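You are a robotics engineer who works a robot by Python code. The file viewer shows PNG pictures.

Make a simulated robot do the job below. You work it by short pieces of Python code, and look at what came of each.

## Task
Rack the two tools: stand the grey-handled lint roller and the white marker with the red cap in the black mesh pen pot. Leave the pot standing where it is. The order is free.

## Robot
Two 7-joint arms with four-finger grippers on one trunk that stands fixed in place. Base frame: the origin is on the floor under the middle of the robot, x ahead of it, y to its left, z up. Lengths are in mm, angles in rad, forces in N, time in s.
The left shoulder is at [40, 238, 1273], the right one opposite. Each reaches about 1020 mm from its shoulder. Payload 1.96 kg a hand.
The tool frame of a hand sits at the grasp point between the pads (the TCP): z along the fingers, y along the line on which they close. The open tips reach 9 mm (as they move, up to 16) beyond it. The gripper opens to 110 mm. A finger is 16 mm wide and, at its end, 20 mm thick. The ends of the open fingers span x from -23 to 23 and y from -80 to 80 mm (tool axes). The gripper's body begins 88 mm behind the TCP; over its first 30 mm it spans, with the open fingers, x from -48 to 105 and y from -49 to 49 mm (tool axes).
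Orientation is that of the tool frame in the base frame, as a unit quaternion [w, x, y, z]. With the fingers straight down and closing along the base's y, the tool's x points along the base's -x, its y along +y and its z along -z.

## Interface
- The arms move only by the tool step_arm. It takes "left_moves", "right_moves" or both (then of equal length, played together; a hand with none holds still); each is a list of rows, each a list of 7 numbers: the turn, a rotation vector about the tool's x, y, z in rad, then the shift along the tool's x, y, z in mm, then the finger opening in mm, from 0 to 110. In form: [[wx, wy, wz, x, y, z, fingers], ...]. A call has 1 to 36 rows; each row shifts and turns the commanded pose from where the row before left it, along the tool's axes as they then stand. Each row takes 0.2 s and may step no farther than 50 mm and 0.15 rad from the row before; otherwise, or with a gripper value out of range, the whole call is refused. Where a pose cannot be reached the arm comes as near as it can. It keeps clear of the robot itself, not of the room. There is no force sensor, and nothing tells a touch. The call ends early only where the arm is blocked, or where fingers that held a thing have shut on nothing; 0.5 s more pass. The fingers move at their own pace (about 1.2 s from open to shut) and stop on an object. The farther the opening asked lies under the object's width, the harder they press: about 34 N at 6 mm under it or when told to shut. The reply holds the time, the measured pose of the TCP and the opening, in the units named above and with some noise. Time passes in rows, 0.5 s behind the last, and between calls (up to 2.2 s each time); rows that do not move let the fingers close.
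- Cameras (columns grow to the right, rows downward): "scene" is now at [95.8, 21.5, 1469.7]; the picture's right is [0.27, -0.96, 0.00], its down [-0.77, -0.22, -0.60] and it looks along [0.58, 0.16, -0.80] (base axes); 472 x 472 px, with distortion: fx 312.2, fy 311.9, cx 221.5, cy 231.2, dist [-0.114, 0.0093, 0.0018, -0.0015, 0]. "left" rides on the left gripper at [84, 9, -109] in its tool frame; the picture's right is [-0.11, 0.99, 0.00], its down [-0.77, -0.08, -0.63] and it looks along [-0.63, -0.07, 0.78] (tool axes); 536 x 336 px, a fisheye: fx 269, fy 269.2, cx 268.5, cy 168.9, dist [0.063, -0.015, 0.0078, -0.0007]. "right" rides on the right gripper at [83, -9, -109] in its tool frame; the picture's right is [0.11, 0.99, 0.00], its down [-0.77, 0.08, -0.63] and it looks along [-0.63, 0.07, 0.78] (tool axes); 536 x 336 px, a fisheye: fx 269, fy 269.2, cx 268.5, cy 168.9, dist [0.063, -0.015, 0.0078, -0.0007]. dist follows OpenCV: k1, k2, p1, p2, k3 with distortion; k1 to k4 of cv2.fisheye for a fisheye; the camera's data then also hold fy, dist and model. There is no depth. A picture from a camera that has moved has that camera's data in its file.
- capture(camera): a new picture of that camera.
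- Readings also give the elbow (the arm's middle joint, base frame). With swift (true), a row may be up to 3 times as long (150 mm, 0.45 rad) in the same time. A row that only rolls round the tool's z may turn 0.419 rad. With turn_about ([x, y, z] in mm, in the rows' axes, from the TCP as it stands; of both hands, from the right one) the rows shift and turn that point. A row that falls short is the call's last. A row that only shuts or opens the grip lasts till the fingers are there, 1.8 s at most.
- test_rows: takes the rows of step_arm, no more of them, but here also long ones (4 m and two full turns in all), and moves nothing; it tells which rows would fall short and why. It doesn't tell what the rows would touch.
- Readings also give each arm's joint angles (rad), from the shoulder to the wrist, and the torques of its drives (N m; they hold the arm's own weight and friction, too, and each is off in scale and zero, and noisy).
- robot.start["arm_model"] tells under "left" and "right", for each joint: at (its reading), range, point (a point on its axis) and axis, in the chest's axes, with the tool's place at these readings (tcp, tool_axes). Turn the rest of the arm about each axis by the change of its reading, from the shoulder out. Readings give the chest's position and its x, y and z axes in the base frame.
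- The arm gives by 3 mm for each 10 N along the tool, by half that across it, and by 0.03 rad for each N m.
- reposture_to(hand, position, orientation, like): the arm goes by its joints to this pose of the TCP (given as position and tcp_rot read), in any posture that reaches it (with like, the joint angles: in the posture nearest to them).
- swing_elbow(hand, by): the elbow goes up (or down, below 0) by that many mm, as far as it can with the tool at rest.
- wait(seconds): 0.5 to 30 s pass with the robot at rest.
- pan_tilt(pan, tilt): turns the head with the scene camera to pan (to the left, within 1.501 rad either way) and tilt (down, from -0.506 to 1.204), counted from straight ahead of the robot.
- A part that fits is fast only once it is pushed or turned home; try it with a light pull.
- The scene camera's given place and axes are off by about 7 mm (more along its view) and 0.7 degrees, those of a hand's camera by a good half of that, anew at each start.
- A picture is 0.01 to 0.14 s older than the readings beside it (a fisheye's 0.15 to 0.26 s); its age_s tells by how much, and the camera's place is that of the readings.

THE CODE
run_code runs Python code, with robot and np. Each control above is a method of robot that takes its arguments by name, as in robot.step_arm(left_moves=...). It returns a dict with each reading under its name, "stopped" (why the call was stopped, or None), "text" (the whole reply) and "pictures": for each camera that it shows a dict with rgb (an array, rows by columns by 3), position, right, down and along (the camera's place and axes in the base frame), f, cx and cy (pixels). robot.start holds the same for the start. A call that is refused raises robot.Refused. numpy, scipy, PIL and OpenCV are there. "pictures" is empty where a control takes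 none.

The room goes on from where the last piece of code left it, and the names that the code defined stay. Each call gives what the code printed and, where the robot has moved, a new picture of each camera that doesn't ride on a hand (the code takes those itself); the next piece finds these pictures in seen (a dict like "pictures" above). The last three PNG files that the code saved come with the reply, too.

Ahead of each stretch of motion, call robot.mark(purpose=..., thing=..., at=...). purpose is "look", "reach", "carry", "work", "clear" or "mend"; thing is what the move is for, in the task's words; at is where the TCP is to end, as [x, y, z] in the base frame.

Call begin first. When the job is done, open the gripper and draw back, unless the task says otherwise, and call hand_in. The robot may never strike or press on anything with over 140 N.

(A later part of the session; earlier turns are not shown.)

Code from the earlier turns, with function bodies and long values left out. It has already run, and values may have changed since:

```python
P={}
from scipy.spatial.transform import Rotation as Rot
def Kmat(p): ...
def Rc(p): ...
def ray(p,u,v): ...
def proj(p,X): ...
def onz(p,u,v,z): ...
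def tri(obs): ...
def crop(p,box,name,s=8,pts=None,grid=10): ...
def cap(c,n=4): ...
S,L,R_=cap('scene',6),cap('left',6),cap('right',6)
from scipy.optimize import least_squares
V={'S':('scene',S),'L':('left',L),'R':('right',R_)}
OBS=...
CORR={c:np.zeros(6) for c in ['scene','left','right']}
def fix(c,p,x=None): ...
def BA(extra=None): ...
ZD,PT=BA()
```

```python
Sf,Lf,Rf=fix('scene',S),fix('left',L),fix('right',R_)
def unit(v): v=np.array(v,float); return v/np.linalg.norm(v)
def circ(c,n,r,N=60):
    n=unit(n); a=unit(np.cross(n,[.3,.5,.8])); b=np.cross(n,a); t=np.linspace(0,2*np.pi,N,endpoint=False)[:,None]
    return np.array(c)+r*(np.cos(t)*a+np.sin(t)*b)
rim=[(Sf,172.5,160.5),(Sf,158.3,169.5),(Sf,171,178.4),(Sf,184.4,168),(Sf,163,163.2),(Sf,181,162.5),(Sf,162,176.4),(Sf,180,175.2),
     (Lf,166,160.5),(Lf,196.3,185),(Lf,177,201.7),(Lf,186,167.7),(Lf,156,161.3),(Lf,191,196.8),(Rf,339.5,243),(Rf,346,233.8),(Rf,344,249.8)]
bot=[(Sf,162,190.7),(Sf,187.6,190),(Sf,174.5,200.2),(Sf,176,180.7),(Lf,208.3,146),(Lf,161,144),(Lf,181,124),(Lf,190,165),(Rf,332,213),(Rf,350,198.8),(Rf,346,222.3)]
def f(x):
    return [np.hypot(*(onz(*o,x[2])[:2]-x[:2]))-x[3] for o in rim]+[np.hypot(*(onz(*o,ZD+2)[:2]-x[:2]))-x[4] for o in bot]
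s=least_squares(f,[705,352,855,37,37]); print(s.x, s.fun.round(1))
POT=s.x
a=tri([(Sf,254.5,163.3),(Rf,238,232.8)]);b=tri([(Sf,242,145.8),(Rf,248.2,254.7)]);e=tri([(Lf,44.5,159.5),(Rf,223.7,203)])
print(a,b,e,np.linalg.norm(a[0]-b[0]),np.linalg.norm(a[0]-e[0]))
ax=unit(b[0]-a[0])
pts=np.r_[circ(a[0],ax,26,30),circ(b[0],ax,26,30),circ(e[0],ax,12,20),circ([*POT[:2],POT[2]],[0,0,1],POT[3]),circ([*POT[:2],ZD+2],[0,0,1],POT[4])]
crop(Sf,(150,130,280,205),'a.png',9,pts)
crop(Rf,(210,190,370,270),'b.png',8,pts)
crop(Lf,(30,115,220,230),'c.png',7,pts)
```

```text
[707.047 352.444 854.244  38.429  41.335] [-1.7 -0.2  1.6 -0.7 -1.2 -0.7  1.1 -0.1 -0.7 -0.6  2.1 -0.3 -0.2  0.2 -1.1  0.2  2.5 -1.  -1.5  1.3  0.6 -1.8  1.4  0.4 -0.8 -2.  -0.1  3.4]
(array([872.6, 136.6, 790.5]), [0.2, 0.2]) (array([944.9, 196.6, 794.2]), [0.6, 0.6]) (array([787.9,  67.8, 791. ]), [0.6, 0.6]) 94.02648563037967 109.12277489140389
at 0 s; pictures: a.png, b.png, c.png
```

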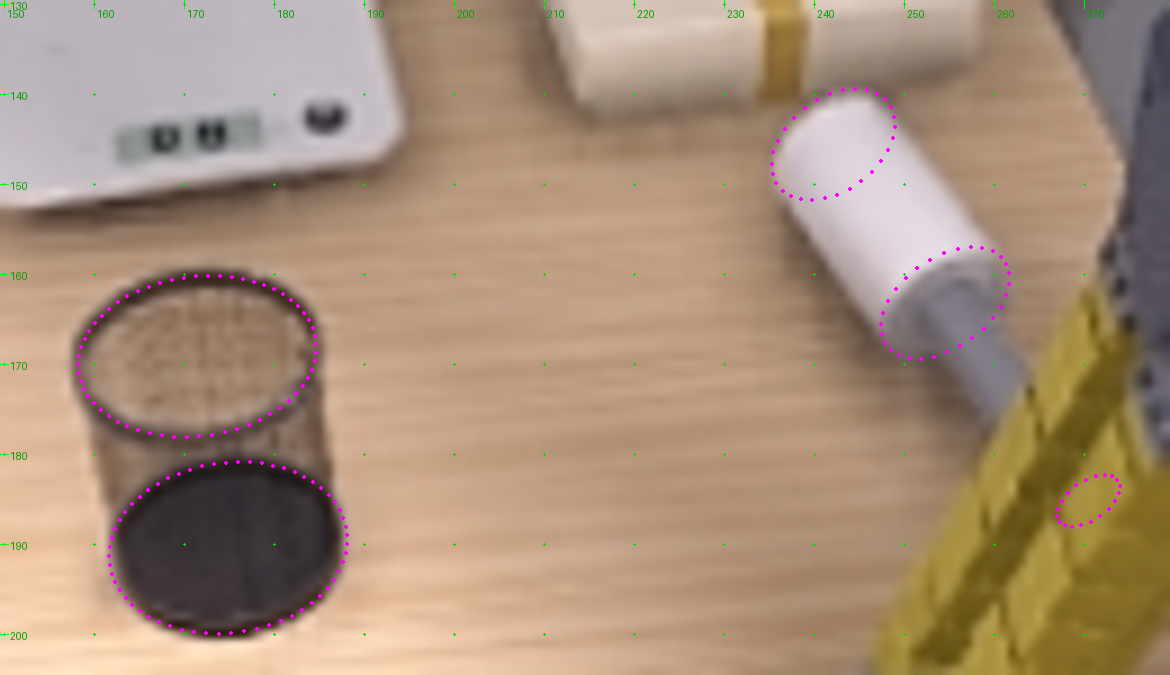

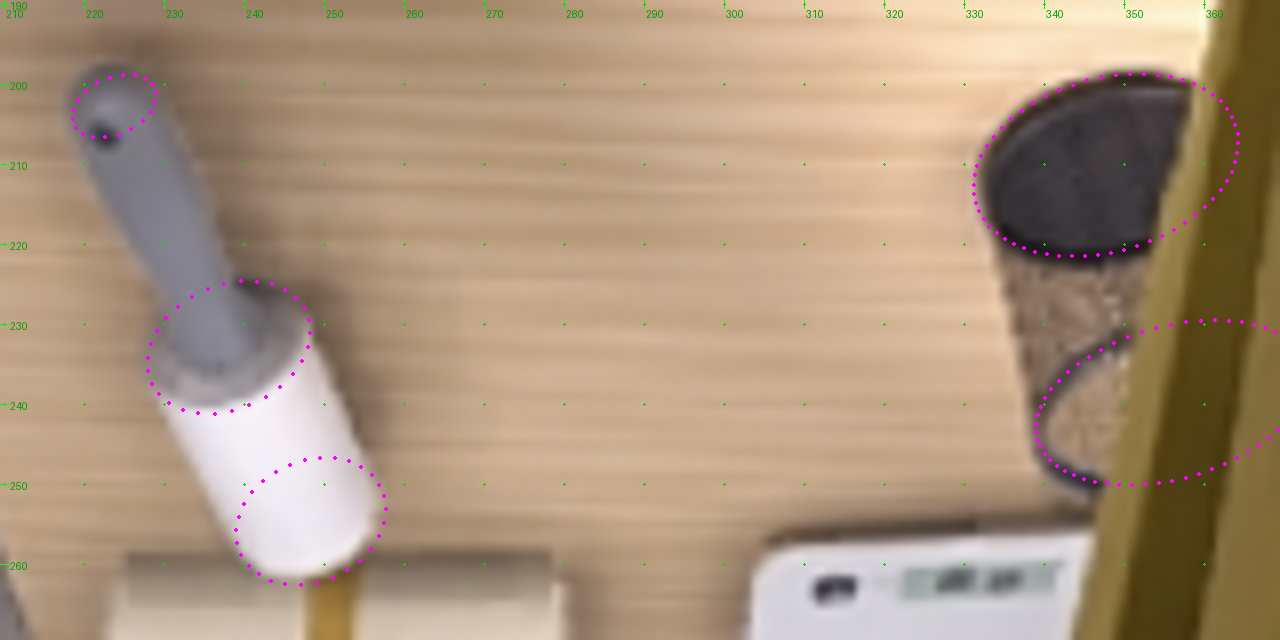

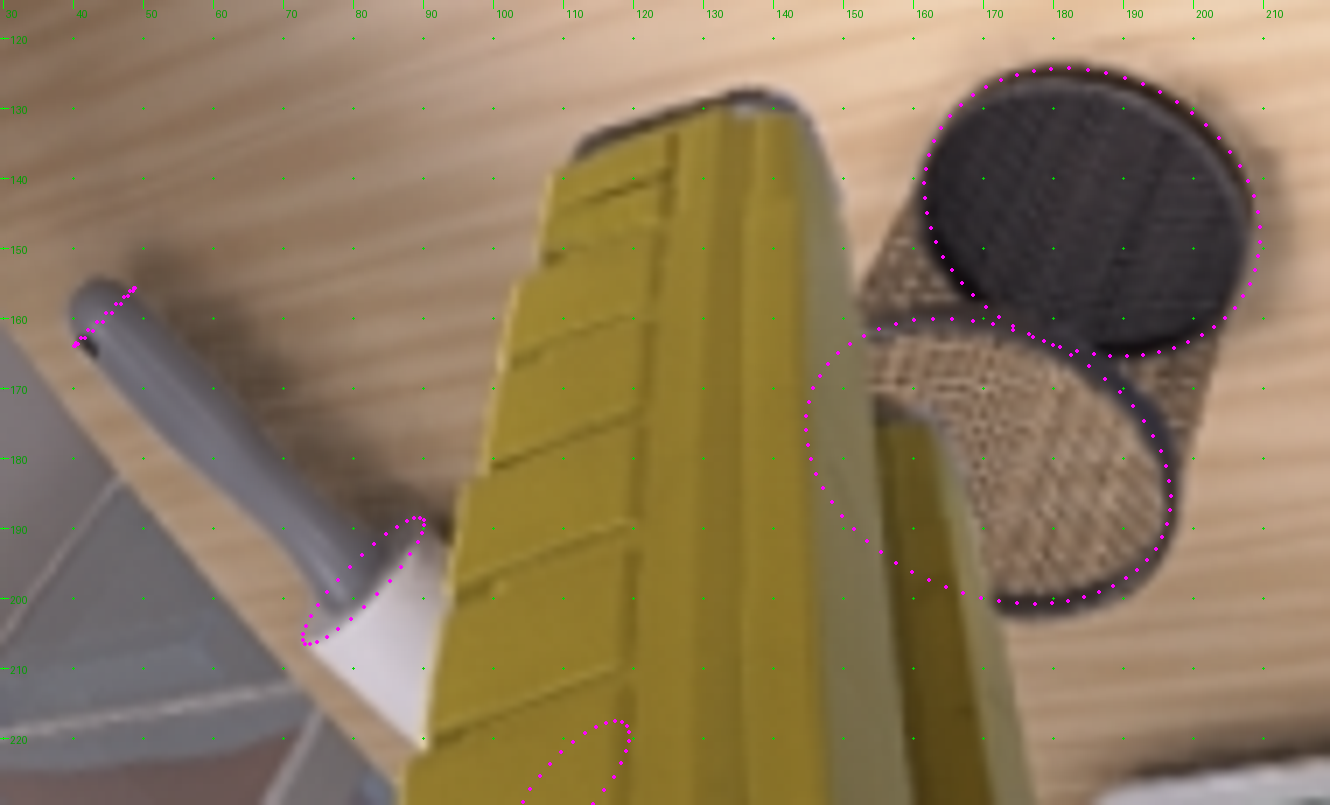

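```python
ln=tri([(Sf,370.5,188),(Rf,53,191)]);print('near',ln)
for z in [ln[0][2]-30,ln[0][2],ln[0][2]+30]: print('far',onz(Sf,295,40,z), proj(Rf,onz(Sf,295,40,z)))
print('bend',tri([(Sf,310,183),(Rf,172,203)]))
print('foot',onz(Sf,301,209.3,ZD+10),onz(Rf,186,163,ZD+10))
print('elbow',tri([(Sf,378,104),(Rf,53,333)]))
for z in [950,1000,1050,1100,1150]: X=onz(Sf,378,104,z);print(X,proj(Rf,X))
for z in [860,880,900]: X=onz(Sf,310,183,z);print(X,proj(Rf,X))
print('gift',onz(Sf,214,142,ZD),onz(Sf,257,137.5,ZD),onz(Rf,225,258.5,ZD),onz(Rf,279,258.5,ZD))
far=onz(Sf,295,40,ln[0][2]); t=np.linspace(0,1,30)[:,None]
pts=ln[0]*(1-t)+far*t
R2=dict(Rf);R2['rgb']=(255*(Rf['rgb']/255.)**.6).astype(np.uint8)
crop(R2,(0,140,220,336),'a.png',5,pts)
crop(Sf,(230,0,472,240),'b.png',5,pts)
```

```text
near (array([ 548.7, -130.2, 1073.7]), [0.0, 0.0])
far [1266.213   98.049 1043.7  ] [[172.231 361.313]]
far [1184.037   92.762 1073.7  ] [[173.934 367.519]]
far [1101.861   87.474 1103.7  ] [[176.092 375.159]]
bend (array([710.1, -37.3, 905.1]), [0.0, 0.0])
foot [733.909 -37.518 773.215] [734.481 -38.02  773.215]
elbow (array([ 729.4, -126.9, 1142.2]), [1.3, 1.3])
[1100.662 -212.189  950.   ] [[ 76.034 283.834]]
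[1004.164 -189.688 1000.   ] [[ 72.929 290.783]]
[ 907.667 -167.187 1050.   ] [[ 68.694 300.482]]
[ 811.169 -144.686 1100.   ] [[ 62.597 314.928]]
[ 714.672 -122.185 1150.   ] [[ 53.157 338.573]]
[759.135 -42.082 860.   ] [[169.98  200.607]]
[737.381 -39.967 880.   ] [[170.814 201.569]]
[715.626 -37.852 900.   ] [[171.757 202.656]]
gift [974.793 307.241 763.215] [1046.841  163.417  763.215] [1043.684  162.711  763.215] [968.348 304.201 763.215]
at 0 s; pictures: a.png, b.png
```

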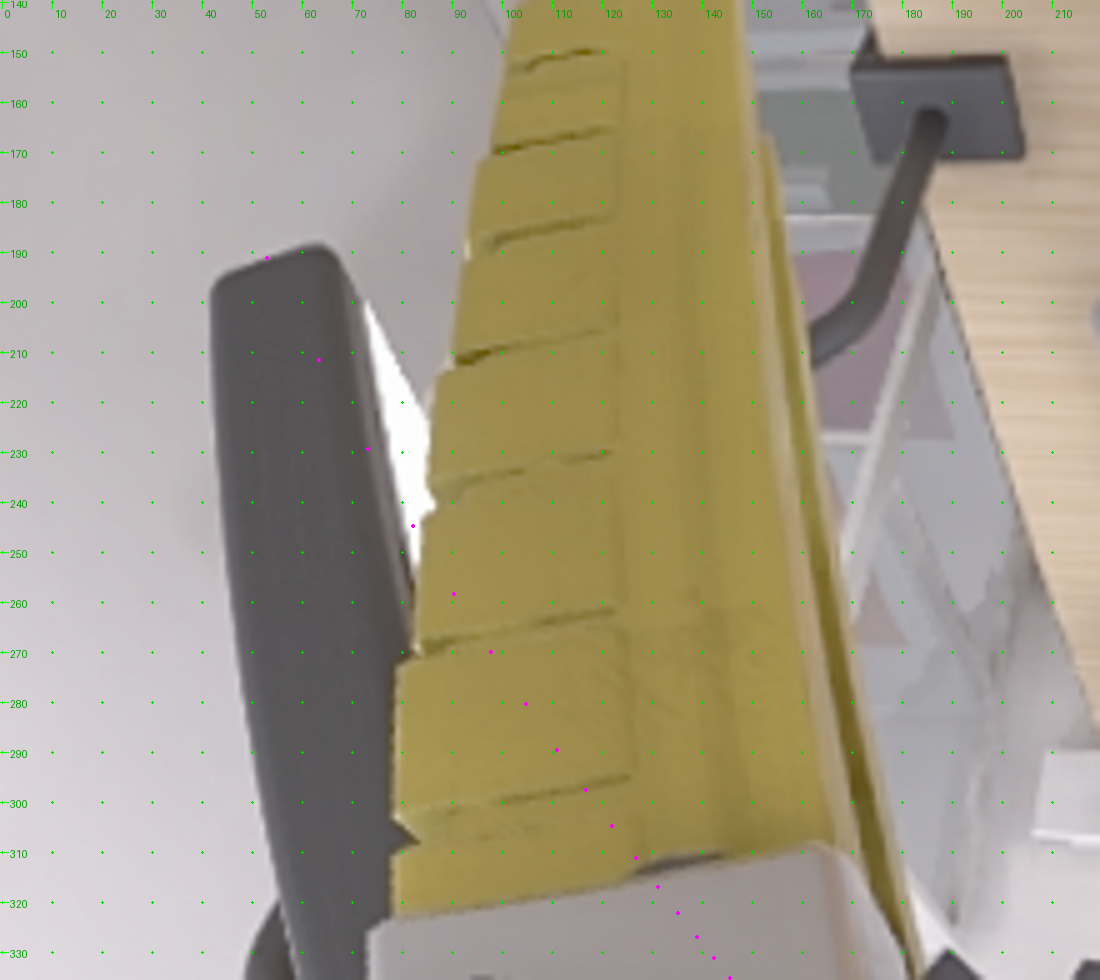

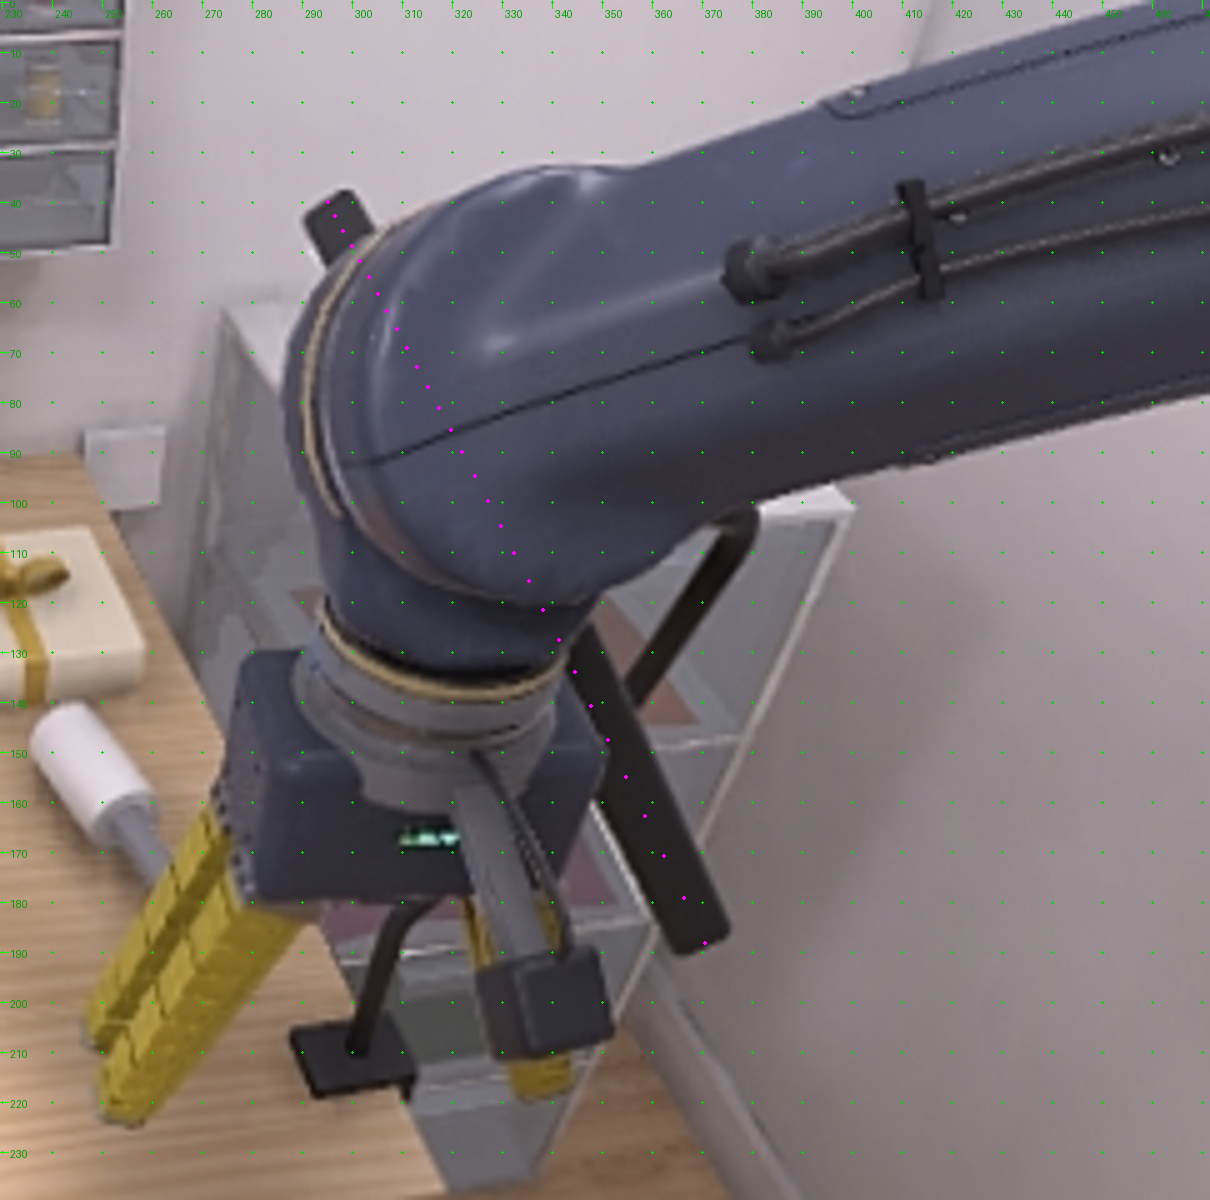

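```python
o1,d1=ray(Rf,53,191);_,d2=ray(Rf,64,270);n=np.cross(d1,d2);o,d=ray(Sf,295,40);far=o+d*((o1-o)@n)/(d@n);print('far',far)
AM=robot.start['arm_model'];CH=np.array([0,0,1273.1])
def fk(h,q):
    m=AM[h];R=np.eye(3);t=np.zeros(3);pts=[];axs=[]
    for i in range(7):
        p=np.array(m['point'][i]);a=unit(m['axis'][i]);pts.append(R@p+t+CH);axs.append(R@a)
        Ri=Rot.from_rotvec(a*(q[i]-m['at'][i])).as_matrix()
        t=t+R@(p-Ri@p);R=R@Ri
    return R@np.array(m['tcp'])+t+CH,R@np.array(m['tool_axes']).T,np.array(pts),np.array(axs)
def ik(h,p,R,q0,w=1.0):
    rg=np.array(AM[h]['range'])
    def f(q):
        P_,R1,_,_=fk(h,q);return np.r_[P_-p,300*Rot.from_matrix(R1@R.T).as_rotvec(),w*(q-q0)]
    s=least_squares(f,np.clip(q0,rg[:,0]+.051,rg[:,1]-.051),bounds=(rg[:,0]+.05,rg[:,1]-.05));return s.x,np.linalg.norm(s.fun[:6])
for h in AM:
    for e_ in [.04,.2,.3,.4,.5,.6,.8,1.]:
        q=np.array(AM[h]['at']);q[3]=e_;_,_,pts,_=fk(h,q);print(h,e_,np.linalg.norm(pts[5]-pts[1]).round(1),end='; ')
    print()
RA=np.array([872.6,136.6,789]);RU=unit([872.6-787.9+72.3,136.6-67.8+60,0]);print(np.degrees(np.arctan2(RU[1],RU[0])))
def Rg(u,delta,phi=0,yaw=0):
    u=Rot.from_euler('z',yaw,degrees=True).apply(u);de=np.radians(delta)
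    z=u*np.cos(de)-np.array([0,0,1])*np.sin(de);y=np.cross([0,0,1],u);x=np.cross(y,z)
    return Rot.from_rotvec(-u*np.radians(phi)).as_matrix()@np.stack([x,y,z],1)
def seg(a,b,n=25): t=np.linspace(0,1,n)[:,None];return np.array(a)*(1-t)+np.array(b)*t
LAMP=[(seg([734,-38,770],[734,-38,885]),8),(seg([734,-38,885],[729,-127,1142]),8),(seg([549,-130,1074],far),18)]
for s_ in [60,75,90]:
  for de in [45,55,65]:
    for phi in [0,15,30]:
        R=Rg(RU,de,phi);p=RA-RU*s_;W=p-228*R[:,2]
        print(s_,de,phi,W.round(0),[int(np.linalg.norm(W-[40,y,1273])) for y in (238,-238)],[int(min(np.linalg.norm(l-x,axis=1).min() for x in seg(p-88*R[:,2],W))-r) for l,r in LAMP])
```

```text
far [ 495.055   48.428 1325.228]
left 0.04 787.1; left 0.2 788.7; left 0.3 787.1; left 0.4 783.7; left 0.5 778.3; left 0.6 771.0; left 0.8 750.7; left 1.0 723.0; 
right 0.04 787.2; right 0.2 788.8; right 0.3 787.2; right 0.4 783.8; right 0.5 778.4; right 0.6 771.0; right 0.8 750.7; right 1.0 723.1; 
39.36484301950418
60 45 0 [702.  -4. 950.] [774, 772] [56, 53, 215]
60 45 15 [675.  29. 945.] [744, 762] [81, 81, 222]
60 45 30 [650.  59. 929.] [723, 761] [104, 104, 240]
60 55 0 [725.  16. 976.] [779, 788] [79, 72, 230]
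60 55 15 [694.  53. 969.] [744, 777] [100, 100, 238]
60 55 30 [666.  88. 951.] [719, 775] [122, 122, 258]
60 65 0 [752.  37. 996.] [789, 811] [104, 101, 256]
60 65 15 [718.  79. 989.] [752, 800] [121, 121, 262]
60 65 30 [686. 117. 968.] [724, 798] [139, 139, 282]
75 45 0 [690. -13. 950.] [767, 759] [49, 48, 202]
75 45 15 [664.  19. 945.] [737, 750] [75, 75, 210]
75 45 30 [639.  49. 929.] [716, 748] [98, 98, 229]
75 55 0 [714.   6. 976.] [771, 775] [69, 65, 217]
75 55 15 [683.  43. 969.] [737, 764] [91, 91, 224]
75 55 30 [654.  78. 951.] [711, 762] [113, 113, 245]
75 65 0 [740.  28. 996.] [781, 798] [92, 90, 242]
75 65 15 [706.  69. 989.] [743, 786] [110, 110, 249]
75 65 30 [675. 108. 968.] [716, 784] [128, 129, 269]
90 45 0 [678. -23. 950.] [761, 747] [44, 44, 190]
90 45 15 [652.  10. 945.] [731, 737] [69, 69, 198]
90 45 30 [627.  40. 929.] [709, 735] [91, 93, 218]
90 55 0 [702.  -3. 976.] [764, 762] [60, 58, 203]
90 55 15 [671.  34. 969.] [729, 751] [83, 83, 211]
90 55 30 [643.  69. 951.] [704, 749] [104, 105, 233]
90 65 0 [729.  18. 996.] [774, 785] [80, 80, 227]
90 65 15 [695.  60. 989.] [735, 773] [99, 99, 235]
90 65 30 [663.  98. 968.] [707, 770] [117, 118, 257]
at 0 s; pictures: none, as the robot has not moved
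```

```python
from scipy.interpolate import CubicSpline, PchipInterpolator
from scipy.spatial.transform import Slerp
PA=np.array([549,-130,1074.]);PB=far.copy();PU=unit(PB-PA);PH=unit(np.cross(PU,[0,0,1]));PN=np.cross(PU,PH)
print(PU,PH,PN, proj(Sf,[PA+400*PH,PB+400*PH,PA+200*PH,PB+200*PH]),proj(Rf,[PA+400*PH,PA+200*PH,PA+50*PH]))
PH=unit([.943,.332,0]);PN=unit(np.cross(PU,PH));print(proj(Sf,[PA+400*PH,PB+400*PH,PA+200*PH,PB+200*PH]),proj(Rf,[PA+400*PH,PA+200*PH,PA+50*PH]))
def q2R(q): return Rot.from_quat([q[1],q[2],q[3],q[0]]).as_matrix()
def state(n=3,h='left'):
    rs=[robot.capture(camera='scene') for i in range(n)]
    return np.mean([r[h+'_position'] for r in rs],0),Rot.from_matrix([q2R(r[h+'_tcp_rot']) for r in rs]).mean().as_matrix(),np.mean([r[h+'_grip_width'] for r in rs]),np.array(rs[-1][h+'_joint angles'])
print(robot.capture(camera='scene')['text'])
def plan(wps,v=35,w=.11,ramp=3):
    ps=np.array([a[0] for a in wps],float);Rs=Rot.from_matrix([a[1] for a in wps]);gs=np.array([a[2] for a in wps],float)
    d=[max(np.linalg.norm(ps[i+1]-ps[i])/v,(Rs[i].inv()*Rs[i+1]).magnitude()/w,1e-3) for i in range(len(ps)-1)]
    s=np.r_[0,np.cumsum(d)];pf=PchipInterpolator(s,ps);rf=PchipInterpolator(s,(Rs[0].inv()*Rs).as_rotvec())
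    u=np.linspace(0,s[-1],600);pp=pf(u);rr=Rot.from_rotvec(rf(u))
    c=np.r_[0,np.cumsum(np.maximum(np.linalg.norm(np.diff(pp,axis=0),axis=1)/v,(rr[:-1].inv()*rr[1:]).magnitude()/w))]
    n=2
    while True:
        sp=np.array([min(1,(i+.7)/ramp,(n-i-.3)/ramp) for i in range(n)])
        if sp.sum()>=c[-1]: break
        n+=1
    uu=np.interp(np.r_[0,np.cumsum(sp)]/sp.sum()*c[-1],c,u)
    poses=[(pf(x),(Rs[0]*Rot.from_rotvec(rf(x))).as_matrix(),float(np.interp(x,s,gs))) for x in uu]
    rows=[[*Rot.from_matrix(a[1].T@b[1]).as_rotvec(),*(a[1].T@(b[0]-a[0])),min(110,b[2])] for a,b in zip(poses,poses[1:])]
    return [[float(x) for x in r] for r in rows],poses
RL=np.cross([0,0,1],RU);UP=np.array([0,0,1.])
RG=Rg(RU,63,6);G=RA-75*RU+UP*5
p0=np.array(robot.start['left_position']);R0=q2R(robot.start['left_tcp_rot'])
rows,poses=plan([(p0,R0,110),(G+RL*45+UP*70-RU*10,RG,70),(G+RL*12+UP*40,RG,64),(G,RG,50)])
print(len(rows));print(robot.test_rows(left_moves=rows)['text'])
```

```text
[-0.172  0.57   0.803] [ 0.957  0.289 -0.   ] [-0.232  0.769 -0.596] [[323.182  80.191]
 [261.626 -31.157]
 [343.047 123.671]
 [273.894  -5.926]] [[143.122 341.225]
 [113.829 300.97 ]
 [ 72.579 231.922]]
[[316.636  79.996]
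 [253.093 -31.389]
 [339.212 123.592]
 [268.47   -6.093]] [[152.195 342.966]
 [120.097 302.363]
 [ 74.631 232.382]]
taken
19
every row is in reach
at 0 s; pictures: scene
```

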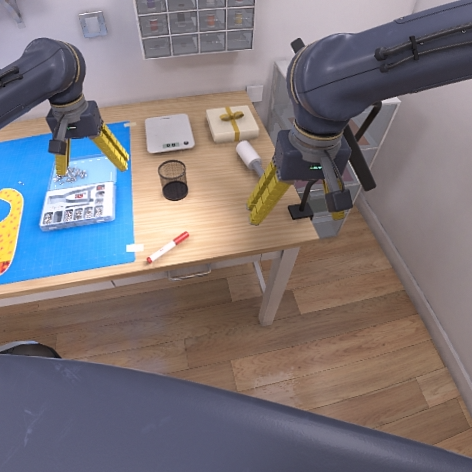

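```python
o,d=ray(Sf,295,40)
for t in [740,780,820,860]:
    X=o+d*t;print(X,(X-PA)@PH,(X-PA)@PU,(X-PA)@PN)
PANEL=np.array([PA+a*PH+b*PU for a in np.linspace(0,400,41) for b in np.linspace(0,190,20)])
def box(x,y,z,n=4): return np.array([[a,b,c] for a in np.linspace(*x,n) for b in np.linspace(*y,n) for c in np.linspace(*z,n)])
def handpts(g):
    f=[box((-23,23),(s*((g/2)*(1-t)+22*t),s*((g/2+24)*(1-t)+49*t)),(16-104*t,16-104*t),2) for s in(-1,1) for t in np.linspace(0,1,8)]
    return np.vstack(f+[box((-48,48),(-62,62),(-150,-88),6),box((60,108),(-14,32),(-140,-88),5)])
pr=np.array(robot.start['right_position']);Rr=q2R(robot.start['right_tcp_rot'])
OB={'panel':(PANEL,12),'post':(np.vstack([LAMP[0][0],LAMP[1][0]]),8),'pot':(np.vstack([circ([*POT[:2],z],UP,40,30) for z in (800,830,855)]),2),'rhand':(handpts(110)@Rr.T+pr,0)}
from scipy.spatial.distance import cdist
def check(poses,q):
    for p,R,g in poses:
        q,e=ik('left',p,R,q);_,_,pts,_=fk('left',q);H=handpts(g)@R.T+p
        A=np.vstack([seg(pts[1],pts[3]),seg(pts[3],pts[5]),seg(pts[5],p-150*R[:,2])])
        print(p.round(0),'e%.1f'%e,q.round(2),'elb',pts[3].round(0),{k:(int(cdist(H,v).min()-r),int(cdist(A,v).min()-r-52)) for k,(v,r) in OB.items()},'desk',int(H[:,2].min()-ZD))
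    return q
qg=check(poses,np.array(AM['left']['at']))
```

```text
[ 787.586   67.251 1218.433] 290.55092872356346 187.3556237325509 -0.18621697781432683
[ 825.092   69.665 1204.741] 326.7297997422987 171.2684642657095 -0.21009219876855578
[ 862.598   72.078 1191.048] 362.90867076103405 155.18130479886815 -0.23396741972275628
[ 900.104   74.492 1177.356] 399.0875417797693 139.09414533202678 -0.2578426406769568
[ 514.  448. 1018.] e0.0 [ 1.02  1.14 -0.92  1.89  2.19 -2.22  1.82] elb [ 228.  630. 1182.] {'panel': (372, 379), 'post': (460, 533), 'pot': (179, 304), 'rhand': (297, 323)} desk 239
[ 518.  441. 1018.] e0.0 [ 1.03  1.13 -0.92  1.9   2.18 -2.21  1.84] elb [ 233.  627. 1180.] {'panel': (364, 371), 'post': (453, 525), 'pot': (176, 302), 'rhand': (290, 315)} desk 238
[ 527.  425. 1016.] e0.0 [ 1.03  1.1  -0.93  1.92  2.14 -2.21  1.9 ] elb [ 244.  620. 1175.] {'panel': (345, 353), 'post': (436, 507), 'pot': (169, 295), 'rhand': (273, 297)} desk 235
[ 542.  399. 1013.] e0.0 [ 1.04  1.04 -0.95  1.94  2.07 -2.2   1.98] elb [ 262.  607. 1166.] {'panel': (316, 323), 'post': (407, 478), 'pot': (159, 285), 'rhand': (246, 268)} desk 231
[ 559.  371. 1008.] e0.0 [ 1.05  0.98 -0.97  1.95  1.99 -2.2   2.07] elb [ 284.  590. 1156.] {'panel': (285, 290), 'post': (374, 445), 'pot': (151, 273), 'rhand': (218, 236)} desk 224
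[ 577.  343. 1001.] e0.0 [ 1.06  0.91 -0.99  1.94  1.92 -2.2   2.16] elb [ 304.  571. 1146.] {'panel': (255, 257), 'post': (342, 412), 'pot': (144, 262), 'rhand': (192, 206)} desk 215
[595. 317. 993.] e0.0 [ 1.06  0.84 -1.02  1.93  1.84 -2.21  2.23] elb [ 324.  550. 1135.] {'panel': (228, 225), 'post': (310, 378), 'pot': (137, 251), 'rhand': (162, 178)} desk 205
[614. 291. 983.] e0.0 [ 1.06  0.77 -1.04  1.9   1.76 -2.21  2.28] elb [ 343.  526. 1123.] {'panel': (205, 194), 'post': (279, 345), 'pot': (128, 240), 'rhand': (136, 153)} desk 194
[633. 266. 972.] e0.0 [ 1.06  0.7  -1.06  1.85  1.67 -2.21  2.32] elb [ 359.  501. 1111.] {'panel': (187, 164), 'post': (248, 311), 'pot': (113, 231), 'rhand': (119, 132)} desk 182
[652. 242. 959.] e0.0 [ 1.05  0.63 -1.07  1.79  1.59 -2.19  2.33] elb [ 373.  475. 1100.] {'panel': (171, 138), 'post': (219, 277), 'pot': (100, 222), 'rhand': (114, 117)} desk 168
[672. 219. 946.] e0.0 [ 1.04  0.56 -1.08  1.72  1.5  -2.17  2.33] elb [ 385.  448. 1089.] {'panel': (157, 115), 'post': (192, 244), 'pot': (88, 215), 'rhand': (118, 108)} desk 153
[693. 197. 931.] e0.0 [ 1.04  0.49 -1.09  1.64  1.41 -2.12  2.31] elb [ 396.  420. 1080.] {'panel': (144, 97), 'post': (167, 212), 'pot': (82, 210), 'rhand': (128, 108)} desk 138
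[713. 176. 916.] e0.0 [ 1.03  0.42 -1.11  1.54  1.32 -2.06  2.28] elb [ 405.  393. 1073.] {'panel': (131, 85), 'post': (144, 180), 'pot': (84, 207), 'rhand': (146, 112)} desk 122
[734. 156. 899.] e0.0 [ 1.04  0.36 -1.13  1.43  1.23 -1.99  2.23] elb [ 414.  364. 1070.] {'panel': (120, 74), 'post': (114, 150), 'pot': (96, 206), 'rhand': (167, 117)} desk 105
[756. 137. 882.] e0.0 [ 1.05  0.29 -1.15  1.3   1.16 -1.9   2.18] elb [ 422.  335. 1069.] {'panel': (110, 64), 'post': (86, 121), 'pot': (114, 208), 'rhand': (193, 111)} desk 88
[777. 118. 865.] e0.0 [ 1.06  0.22 -1.17  1.15  1.1  -1.79  2.11] elb [ 430.  303. 1072.] {'panel': (102, 55), 'post': (65, 95), 'pot': (138, 213), 'rhand': (211, 102)} desk 70
[800. 104. 845.] e0.0 [ 1.08  0.14 -1.19  0.97  1.04 -1.66  2.02] elb [ 437.  268. 1077.] {'panel': (97, 49), 'post': (49, 73), 'pot': (161, 218), 'rhand': (233, 91)} desk 51
[811.  94. 820.] e0.0 [ 1.09  0.07 -1.21  0.82  1.   -1.54  1.94] elb [ 438.  239. 1077.] {'panel': (106, 54), 'post': (34, 57), 'pot': (177, 218), 'rhand': (255, 75)} desk 26
[814.  90. 802.] e0.0 [ 1.08  0.04 -1.22  0.73  0.97 -1.46  1.9 ] elb [ 437.  223. 1075.] {'panel': (118, 61), 'post': (29, 48), 'pot': (177, 216), 'rhand': (269, 64)} desk 8
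[815.  89. 794.] e0.0 [ 1.08  0.02 -1.23  0.7   0.96 -1.43  1.89] elb [ 436.  218. 1074.] {'panel': (124, 65), 'post': (28, 44), 'pot': (176, 215), 'rhand': (275, 60)} desk 1
at 0 s; pictures: none, as the robot has not moved
```

```python
ST={}
def upd(r):
    ST.update(p=np.array(r['left_position']),R=q2R(r['left_tcp_rot']),g=r['left_grip_width'],q=np.array(r['left_joint angles']),r=r)
    print('stopped',r['stopped'],'t',r['time'],'p',ST['p'],'g',ST['g'],'q',ST['q'],'tau',r['left_joint torques'],'elbow',r['left_elbow'])
def go(wps,g0,**k):
    rows,poses=plan([(ST['p'],ST['R'],g0)]+wps,**k)
    r=robot.step_arm(left_moves=rows);upd(r)
    print(len(rows),'rows; err',ST['p']-wps[-1][0],Rot.from_matrix(ST['R']@wps[-1][1].T).as_rotvec());return r
upd(robot.start)
W1=G+RL*40+UP*65-RU*10
robot.mark(purpose='reach',thing='grey-handled lint roller',at=W1.round().tolist())
r=go([(W1,RG,70)],110,v=40)
L1=cap('left');S1=cap('scene');R1=cap('right')
pts=np.r_[circ(RA,RU,24.5,30),circ(RA+96*RU,RU,24.5,30),seg(RA,RA-120*RU,13)]
crop(fix('left',L1),(0,0,536,336),'a.png',2,pts,grid=50);crop(fix('right',R1),(0,0,536,336),'b.png',2,grid=50)
```

```text
stopped None t 0.0 p [ 514.5  447.9 1018.3] g 110.2 q [ 1.025  1.141 -0.922  1.894  2.194 -2.218  1.817] tau [20.1, 13.28, 10.15, 3.44, -0.02, -0.12, -0.04] elbow [228.5, 629.3, 1181.6]
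stopped None t 3.5 p [781.3 112.9 858.1] g 71.6 q [ 1.037  0.176 -1.096  1.105  1.042 -1.791  2.059] tau [31.89, -1.31, 7.62, 6.82, -0.49, -0.28, -0.08] elbow [428.5, 286.5, 1062.3]
15 rows; err [-0.214 -0.713 -0.9  ] [-0.001  0.005  0.001]
at 4 s; pictures: scene, a.png, b.png
```

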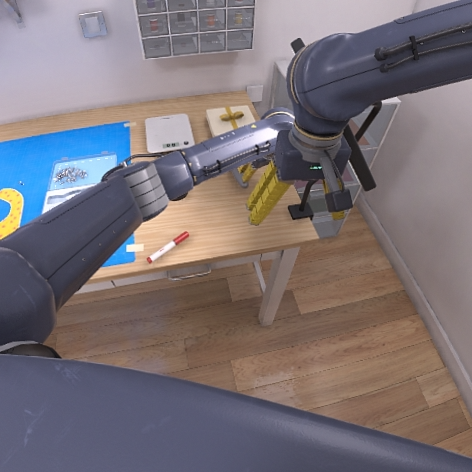

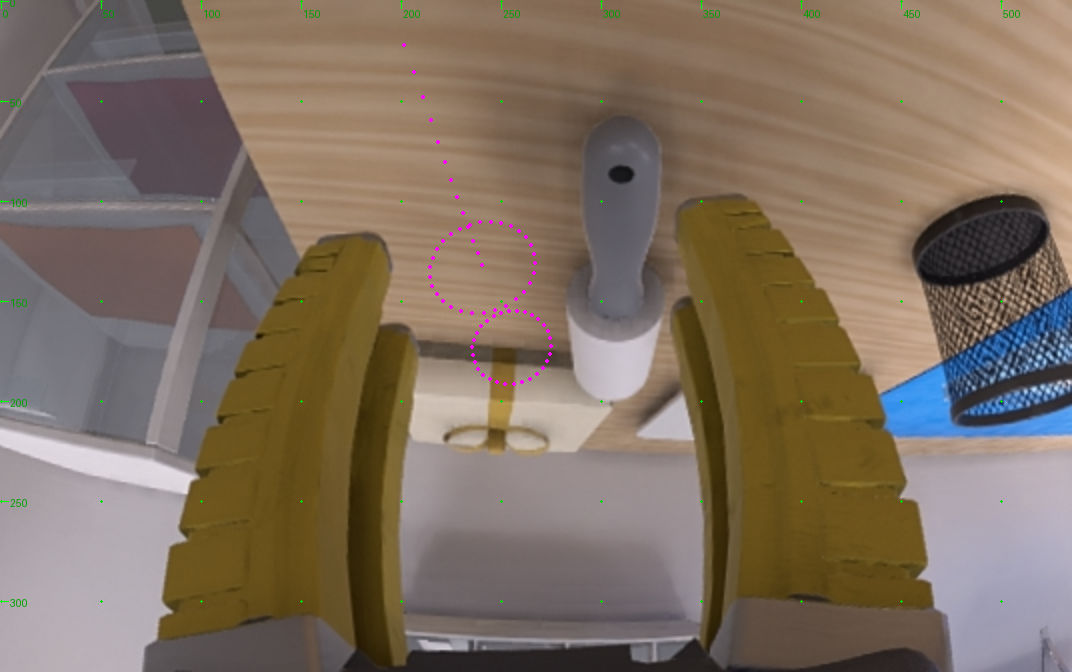

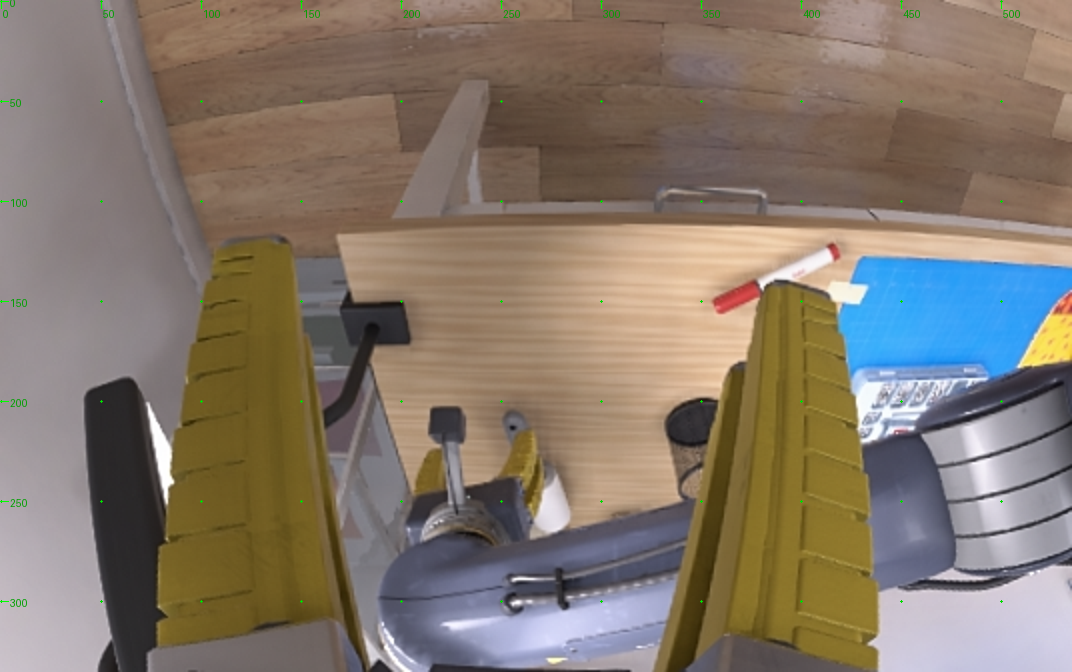

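```python
L2=cap('left');S2=cap('scene');R2=cap('right')
crop(fix('left',L2),(0,0,536,336),'a.png',2,pts,grid=50);crop(fix('right',R2),(180,170,320,290),'b.png',6);crop(fix('left',L2),(260,40,400,220),'c.png',6)
```

```text
at 4 s; pictures: a.png, b.png, c.png
```

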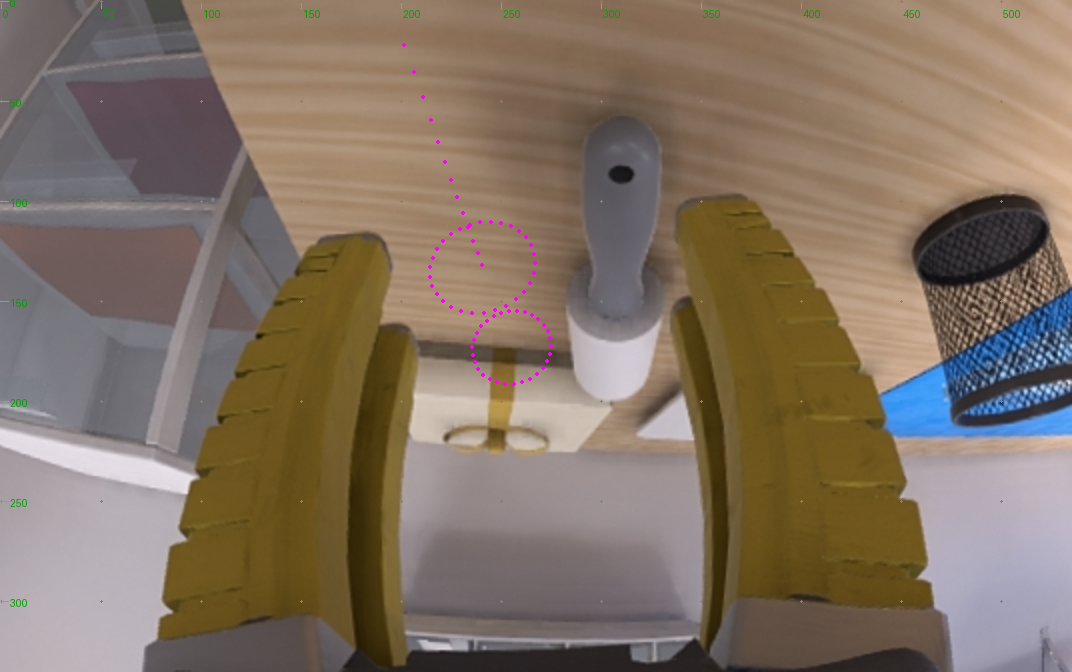

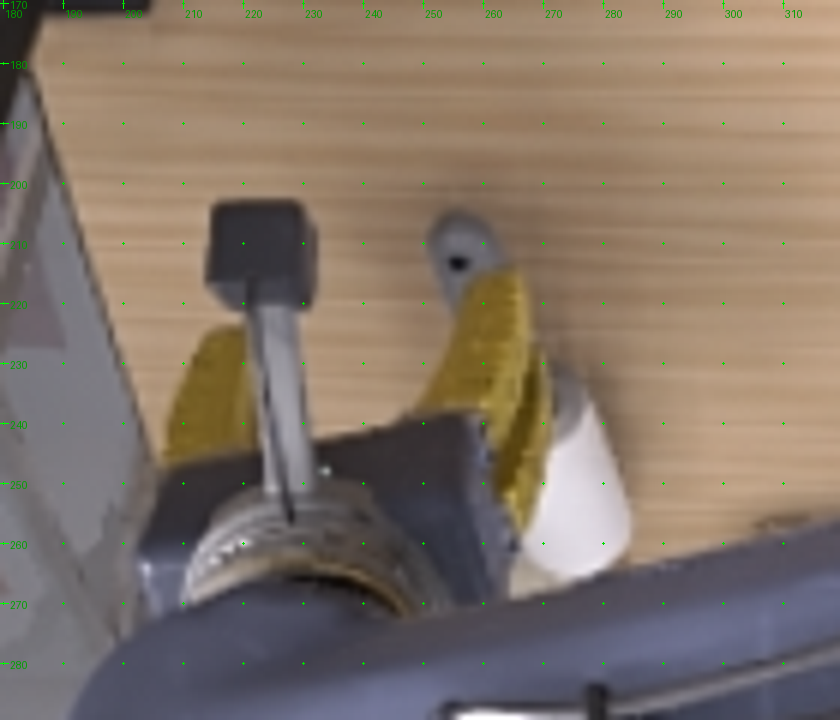

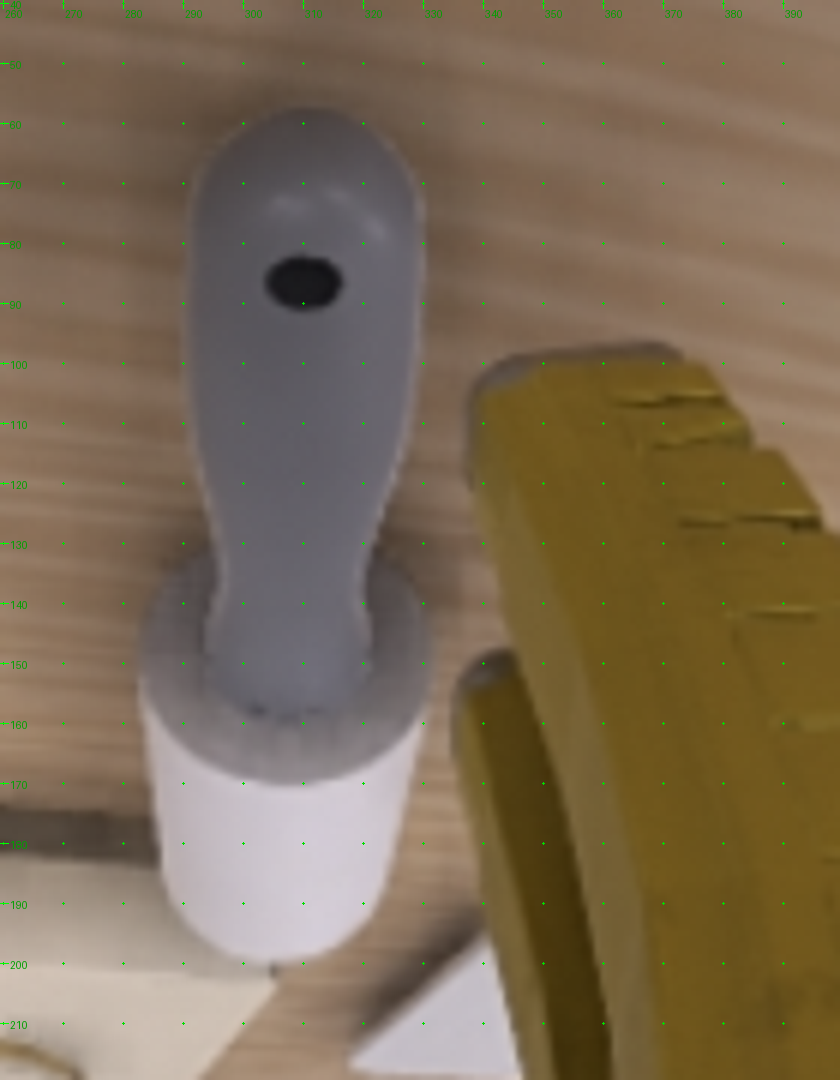

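```python
L2f=fix('left',L2)
potpts=np.r_[circ([*POT[:2],POT[2]],[0,0,1],POT[3]),circ([*POT[:2],ZD],[0,0,1],40),[PT['bow']]]
crop(L2f,(440,85,536,225),'a.png',8,potpts)
crop(L2f,(195,160,345,235),'b.png',7,potpts)
crop(R_,(215,245,315,310),'c.png',10)
```

```text
at 4 s; pictures: a.png, b.png, c.png
```

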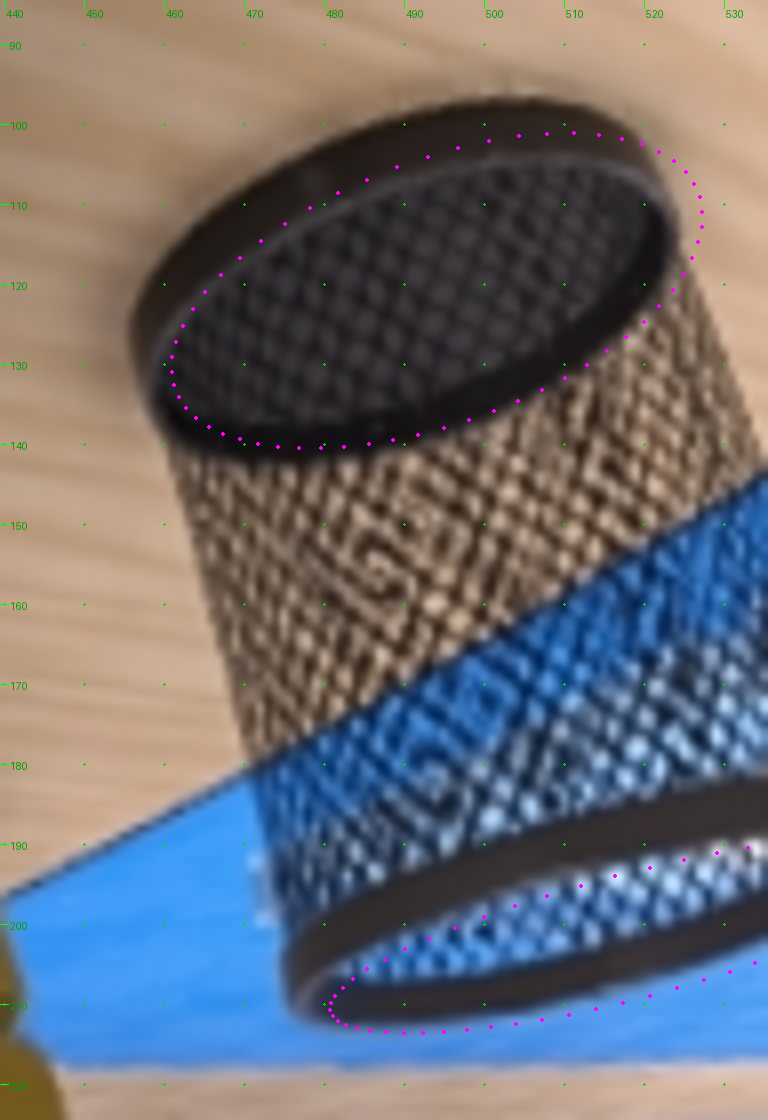

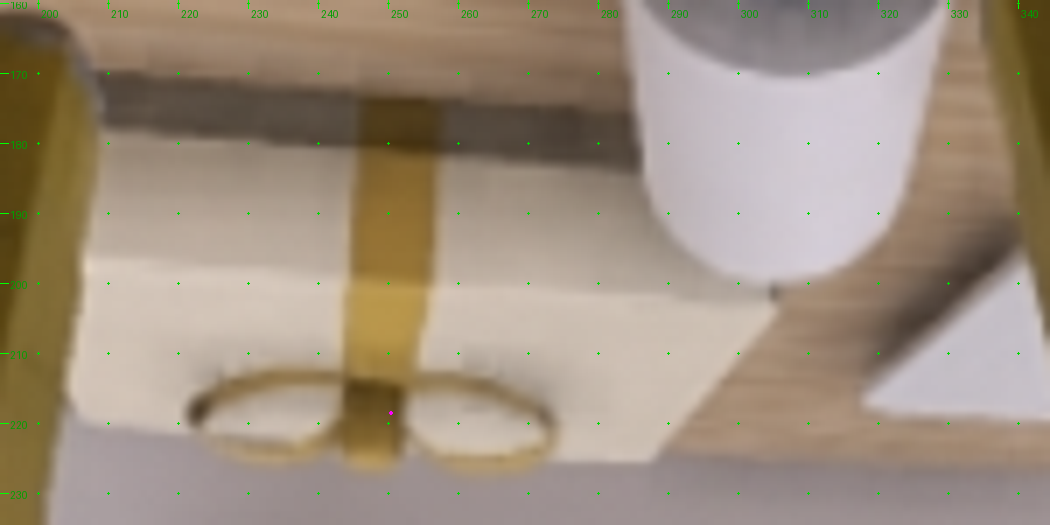

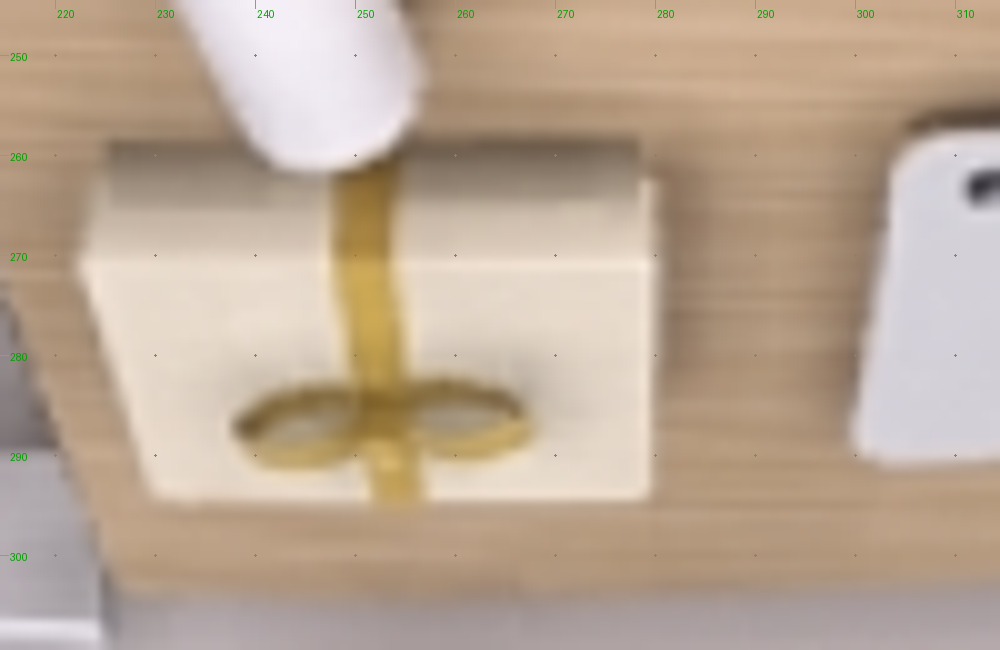

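```python
V['L2']=('left',L2);V['R2']=('right',R2)
OBS['ribtop']=(None,[('L2',250,199.7),('R',250.7,270.7),('S',236,132.3)])
OBS['gnl']=(None,[('L2',306.3,203),('R',280.2,270.7)])
OBS['gfl']=(None,[('L2',287.8,225.5),('R',279.4,294.3),('S',205.5,109)])
OBS['hole2']=(None,[('L2',310,86.5),('R2',255.8,213.2)])
PAR=dict(zd=762,px=707,py=352,pt=857,pR=40,hb=7,rx=840,ry=190,rh=.65,rr=24.5,rl=96,rz=0,rs=0)
def rax(P): return np.array([P['rx'],P['ry'],P['zd']+P['rr']+P['rz']]),unit([np.cos(P['rh']),np.sin(P['rh']),P['rs']])
CIR={'pb':lambda P:([P['px'],P['py'],P['zd']],UP,P['pR']),
     'pband':lambda P:([P['px'],P['py'],P['zd']+P['hb']],UP,P['pR']),
     'ptop':lambda P:([P['px'],P['py'],P['pt']],UP,P['pR']-.5),
     'ptopin':lambda P:([P['px'],P['py'],P['pt']],UP,P['pR']-2),
     'pmid':lambda P:([P['px'],P['py'],P['pt']-3],UP,P['pR']-1),
     'rn':lambda P:(rax(P)[0],rax(P)[1],P['rr']),
     'rf':lambda P:(rax(P)[0]+P['rl']*rax(P)[1],rax(P)[1],P['rr'])}
CON=[('pb','L2',[(455.5,126),(462,114.3),(475,104.5),(490,98.3),(503,96.6),(515,98.8),(520,103)]),
('pband','L2',[(459,137),(470,142.3),(490,140.3),(510,131.8),(521,122),(524,114)]),
('ptop','L2',[(485,212.6),(500,211.5),(520,206.8),(535,201.5),(476,210)]),('ptopin','L2',[(500,198.3),(520,191.7)]),
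('pb','L',[(181,123.8),(197,128),(167,130)]),('pband','L',[(190,165),(204,157.5),(161,144)]),
('pmid','L',[(166,160.5),(196.3,185),(177,201.7),(186,167.7),(156,161.3),(191,196.8)]),
('pmid','S',[(172.5,160.5),(158.3,169.5),(171,178.4),(184.4,168),(163,163.2),(181,162.5),(162,176.4),(180,175.2)]),
('pb','S',[(174.5,200.4)]),('pband','S',[(176,180.7)]),
('pmid','R',[(339.5,243),(346,233.8),(344,249.8)]),('pb','R',[(350,198.7)]),('pband','R',[(346,222.4),(332.2,214)]),
('rn','L2',[(282.7,152),(331.3,148),(307,170.3),(290,164.5),(323,165),(288,137),(326,135.5)]),
('rf','L2',[(305,200),(292,194.5),(318,195.5),(286.5,184),(324,185)]),
('rn','R2',[(275,232),(276,239)]),('rf','R2',[(275,266),(284.6,257),(282,263)])]
PRI={'rz':(0,.5),'rs':(0,.01)}
def cdist_poly(C,pts):
    pts=np.array(pts,float);A=C;B=np.roll(C,-1,0);D=B-A
    t=np.clip(((pts[:,None]-A)*D).sum(2)/(D*D).sum(1),0,1);E=pts[:,None]-(A+t[...,None]*D);dd=np.linalg.norm(E,axis=2);j=dd.argmin(1);i=np.arange(len(pts))
    return dd[i,j]*np.sign(E[i,j,0]*D[j,1]-E[i,j,1]*D[j,0])
def BA2():
    names=list(OBS);X0=[tri([(fix(*V[v]),a,b) for v,a,b in OBS[n][1]])[0] for n in names]
    cs=['scene','left','right'];ks=list(PAR);lv=[v for v in V if V[v][0]=='left'];o1=18+len(ks);o=o1+3*len(lv)
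    sig=np.r_[[.008]*3,4,4,6,[.0045]*3,2.3,2.3,3.3,[.0045]*3,2.3,2.3,3.3]
    def f(x):
        cx={c:x[6*i:6*i+6] for i,c in enumerate(cs)};P=dict(zip(ks,x[18:o1]))
        W={v:fix(c,p,cx[c]+(np.r_[x[o1+3*lv.index(v):o1+3*lv.index(v)+3],0,0,0] if v in lv else 0)) for v,(c,p) in V.items()}
        r=list(x[:18]/sig)+[(P[k]-m)/s for k,(m,s) in PRI.items()]+list(x[o1:o]/.001)
        for i,n in enumerate(names):
            X=x[o+3*i:o+3+3*i]
            if OBS[n][0] is not None: r.append((X[2]-P['zd']-OBS[n][0])/1.0)
            for v,a,b in OBS[n][1]: r+=list((proj(W[v],X)[0]-[a,b])/.5)
        for c,v,pts in CON: r+=list(cdist_poly(proj(W[v],circ(*CIR[c](P),90)),pts)/.5)
        return np.array(r)
    s=least_squares(f,np.r_[np.ravel([CORR[c] for c in cs]),[PAR[k] for k in ks],np.zeros(3*len(lv)),np.ravel(X0)],loss='soft_l1',x_scale='jac',max_nfev=30)
    sd=np.sqrt(np.diag(np.linalg.inv(s.jac.T@s.jac)))
    for i,c in enumerate(cs): CORR[c]=s.x[6*i:6*i+6]; print(c,CORR[c][:3]*1000,CORR[c][3:])
    for i,k in enumerate(ks): PAR[k]=s.x[18+i];print(k,round(PAR[k],3),'+-',round(sd[18+i],2),end='; ')
    print('rms',np.sqrt(np.mean(s.fun**2)),'max',np.abs(s.fun).max())
    return {n:s.x[o+3*i:o+3+3*i] for i,n in enumerate(names)}
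PT=BA2();print(PT['hole2'],PT['hole'],PT['capend'],PT['capjoint'],PT['tail'])
L2f=fix('left',L2);ZD=PAR['zd'];RA,RU=rax(PAR)
pts=np.r_[circ(*CIR['rn'](PAR)),circ(*CIR['rf'](PAR)),seg(RA,RA-120*RU,13)]
crop(L2f,(260,40,400,220),'c.png',6,pts)
```

```text
scene [-4.448 -3.786 -5.471] [-0.703  0.114 -8.005]
left [-6.279  2.117  7.664] [-0.296  3.861  2.82 ]
right [-4.552  4.186  0.699] [ 0.783 -1.271 -0.779]
zd 760.434 +- 3.05; px 711.281 +- 1.95; py 354.706 +- 1.92; pt 857.107 +- 2.94; pR 39.732 +- 0.24; hb 9.041 +- 0.59; rx 866.193 +- 2.38; ry 214.031 +- 2.28; rh 0.702 +- 0.01; rr 25.488 +- 0.24; rl 98.161 +- 3.22; rz 0.206 +- 0.55; rs 0.01 +- 0.01; rms 0.6176434121216406 max 2.5791144649701003
[778.659 140.07  801.691] [795.815  67.607 796.56 ] [560.745 258.927 770.135] [519.996 283.329 770.115] [444.46  324.705 775.989]
at 4 s; pictures: c.png
```

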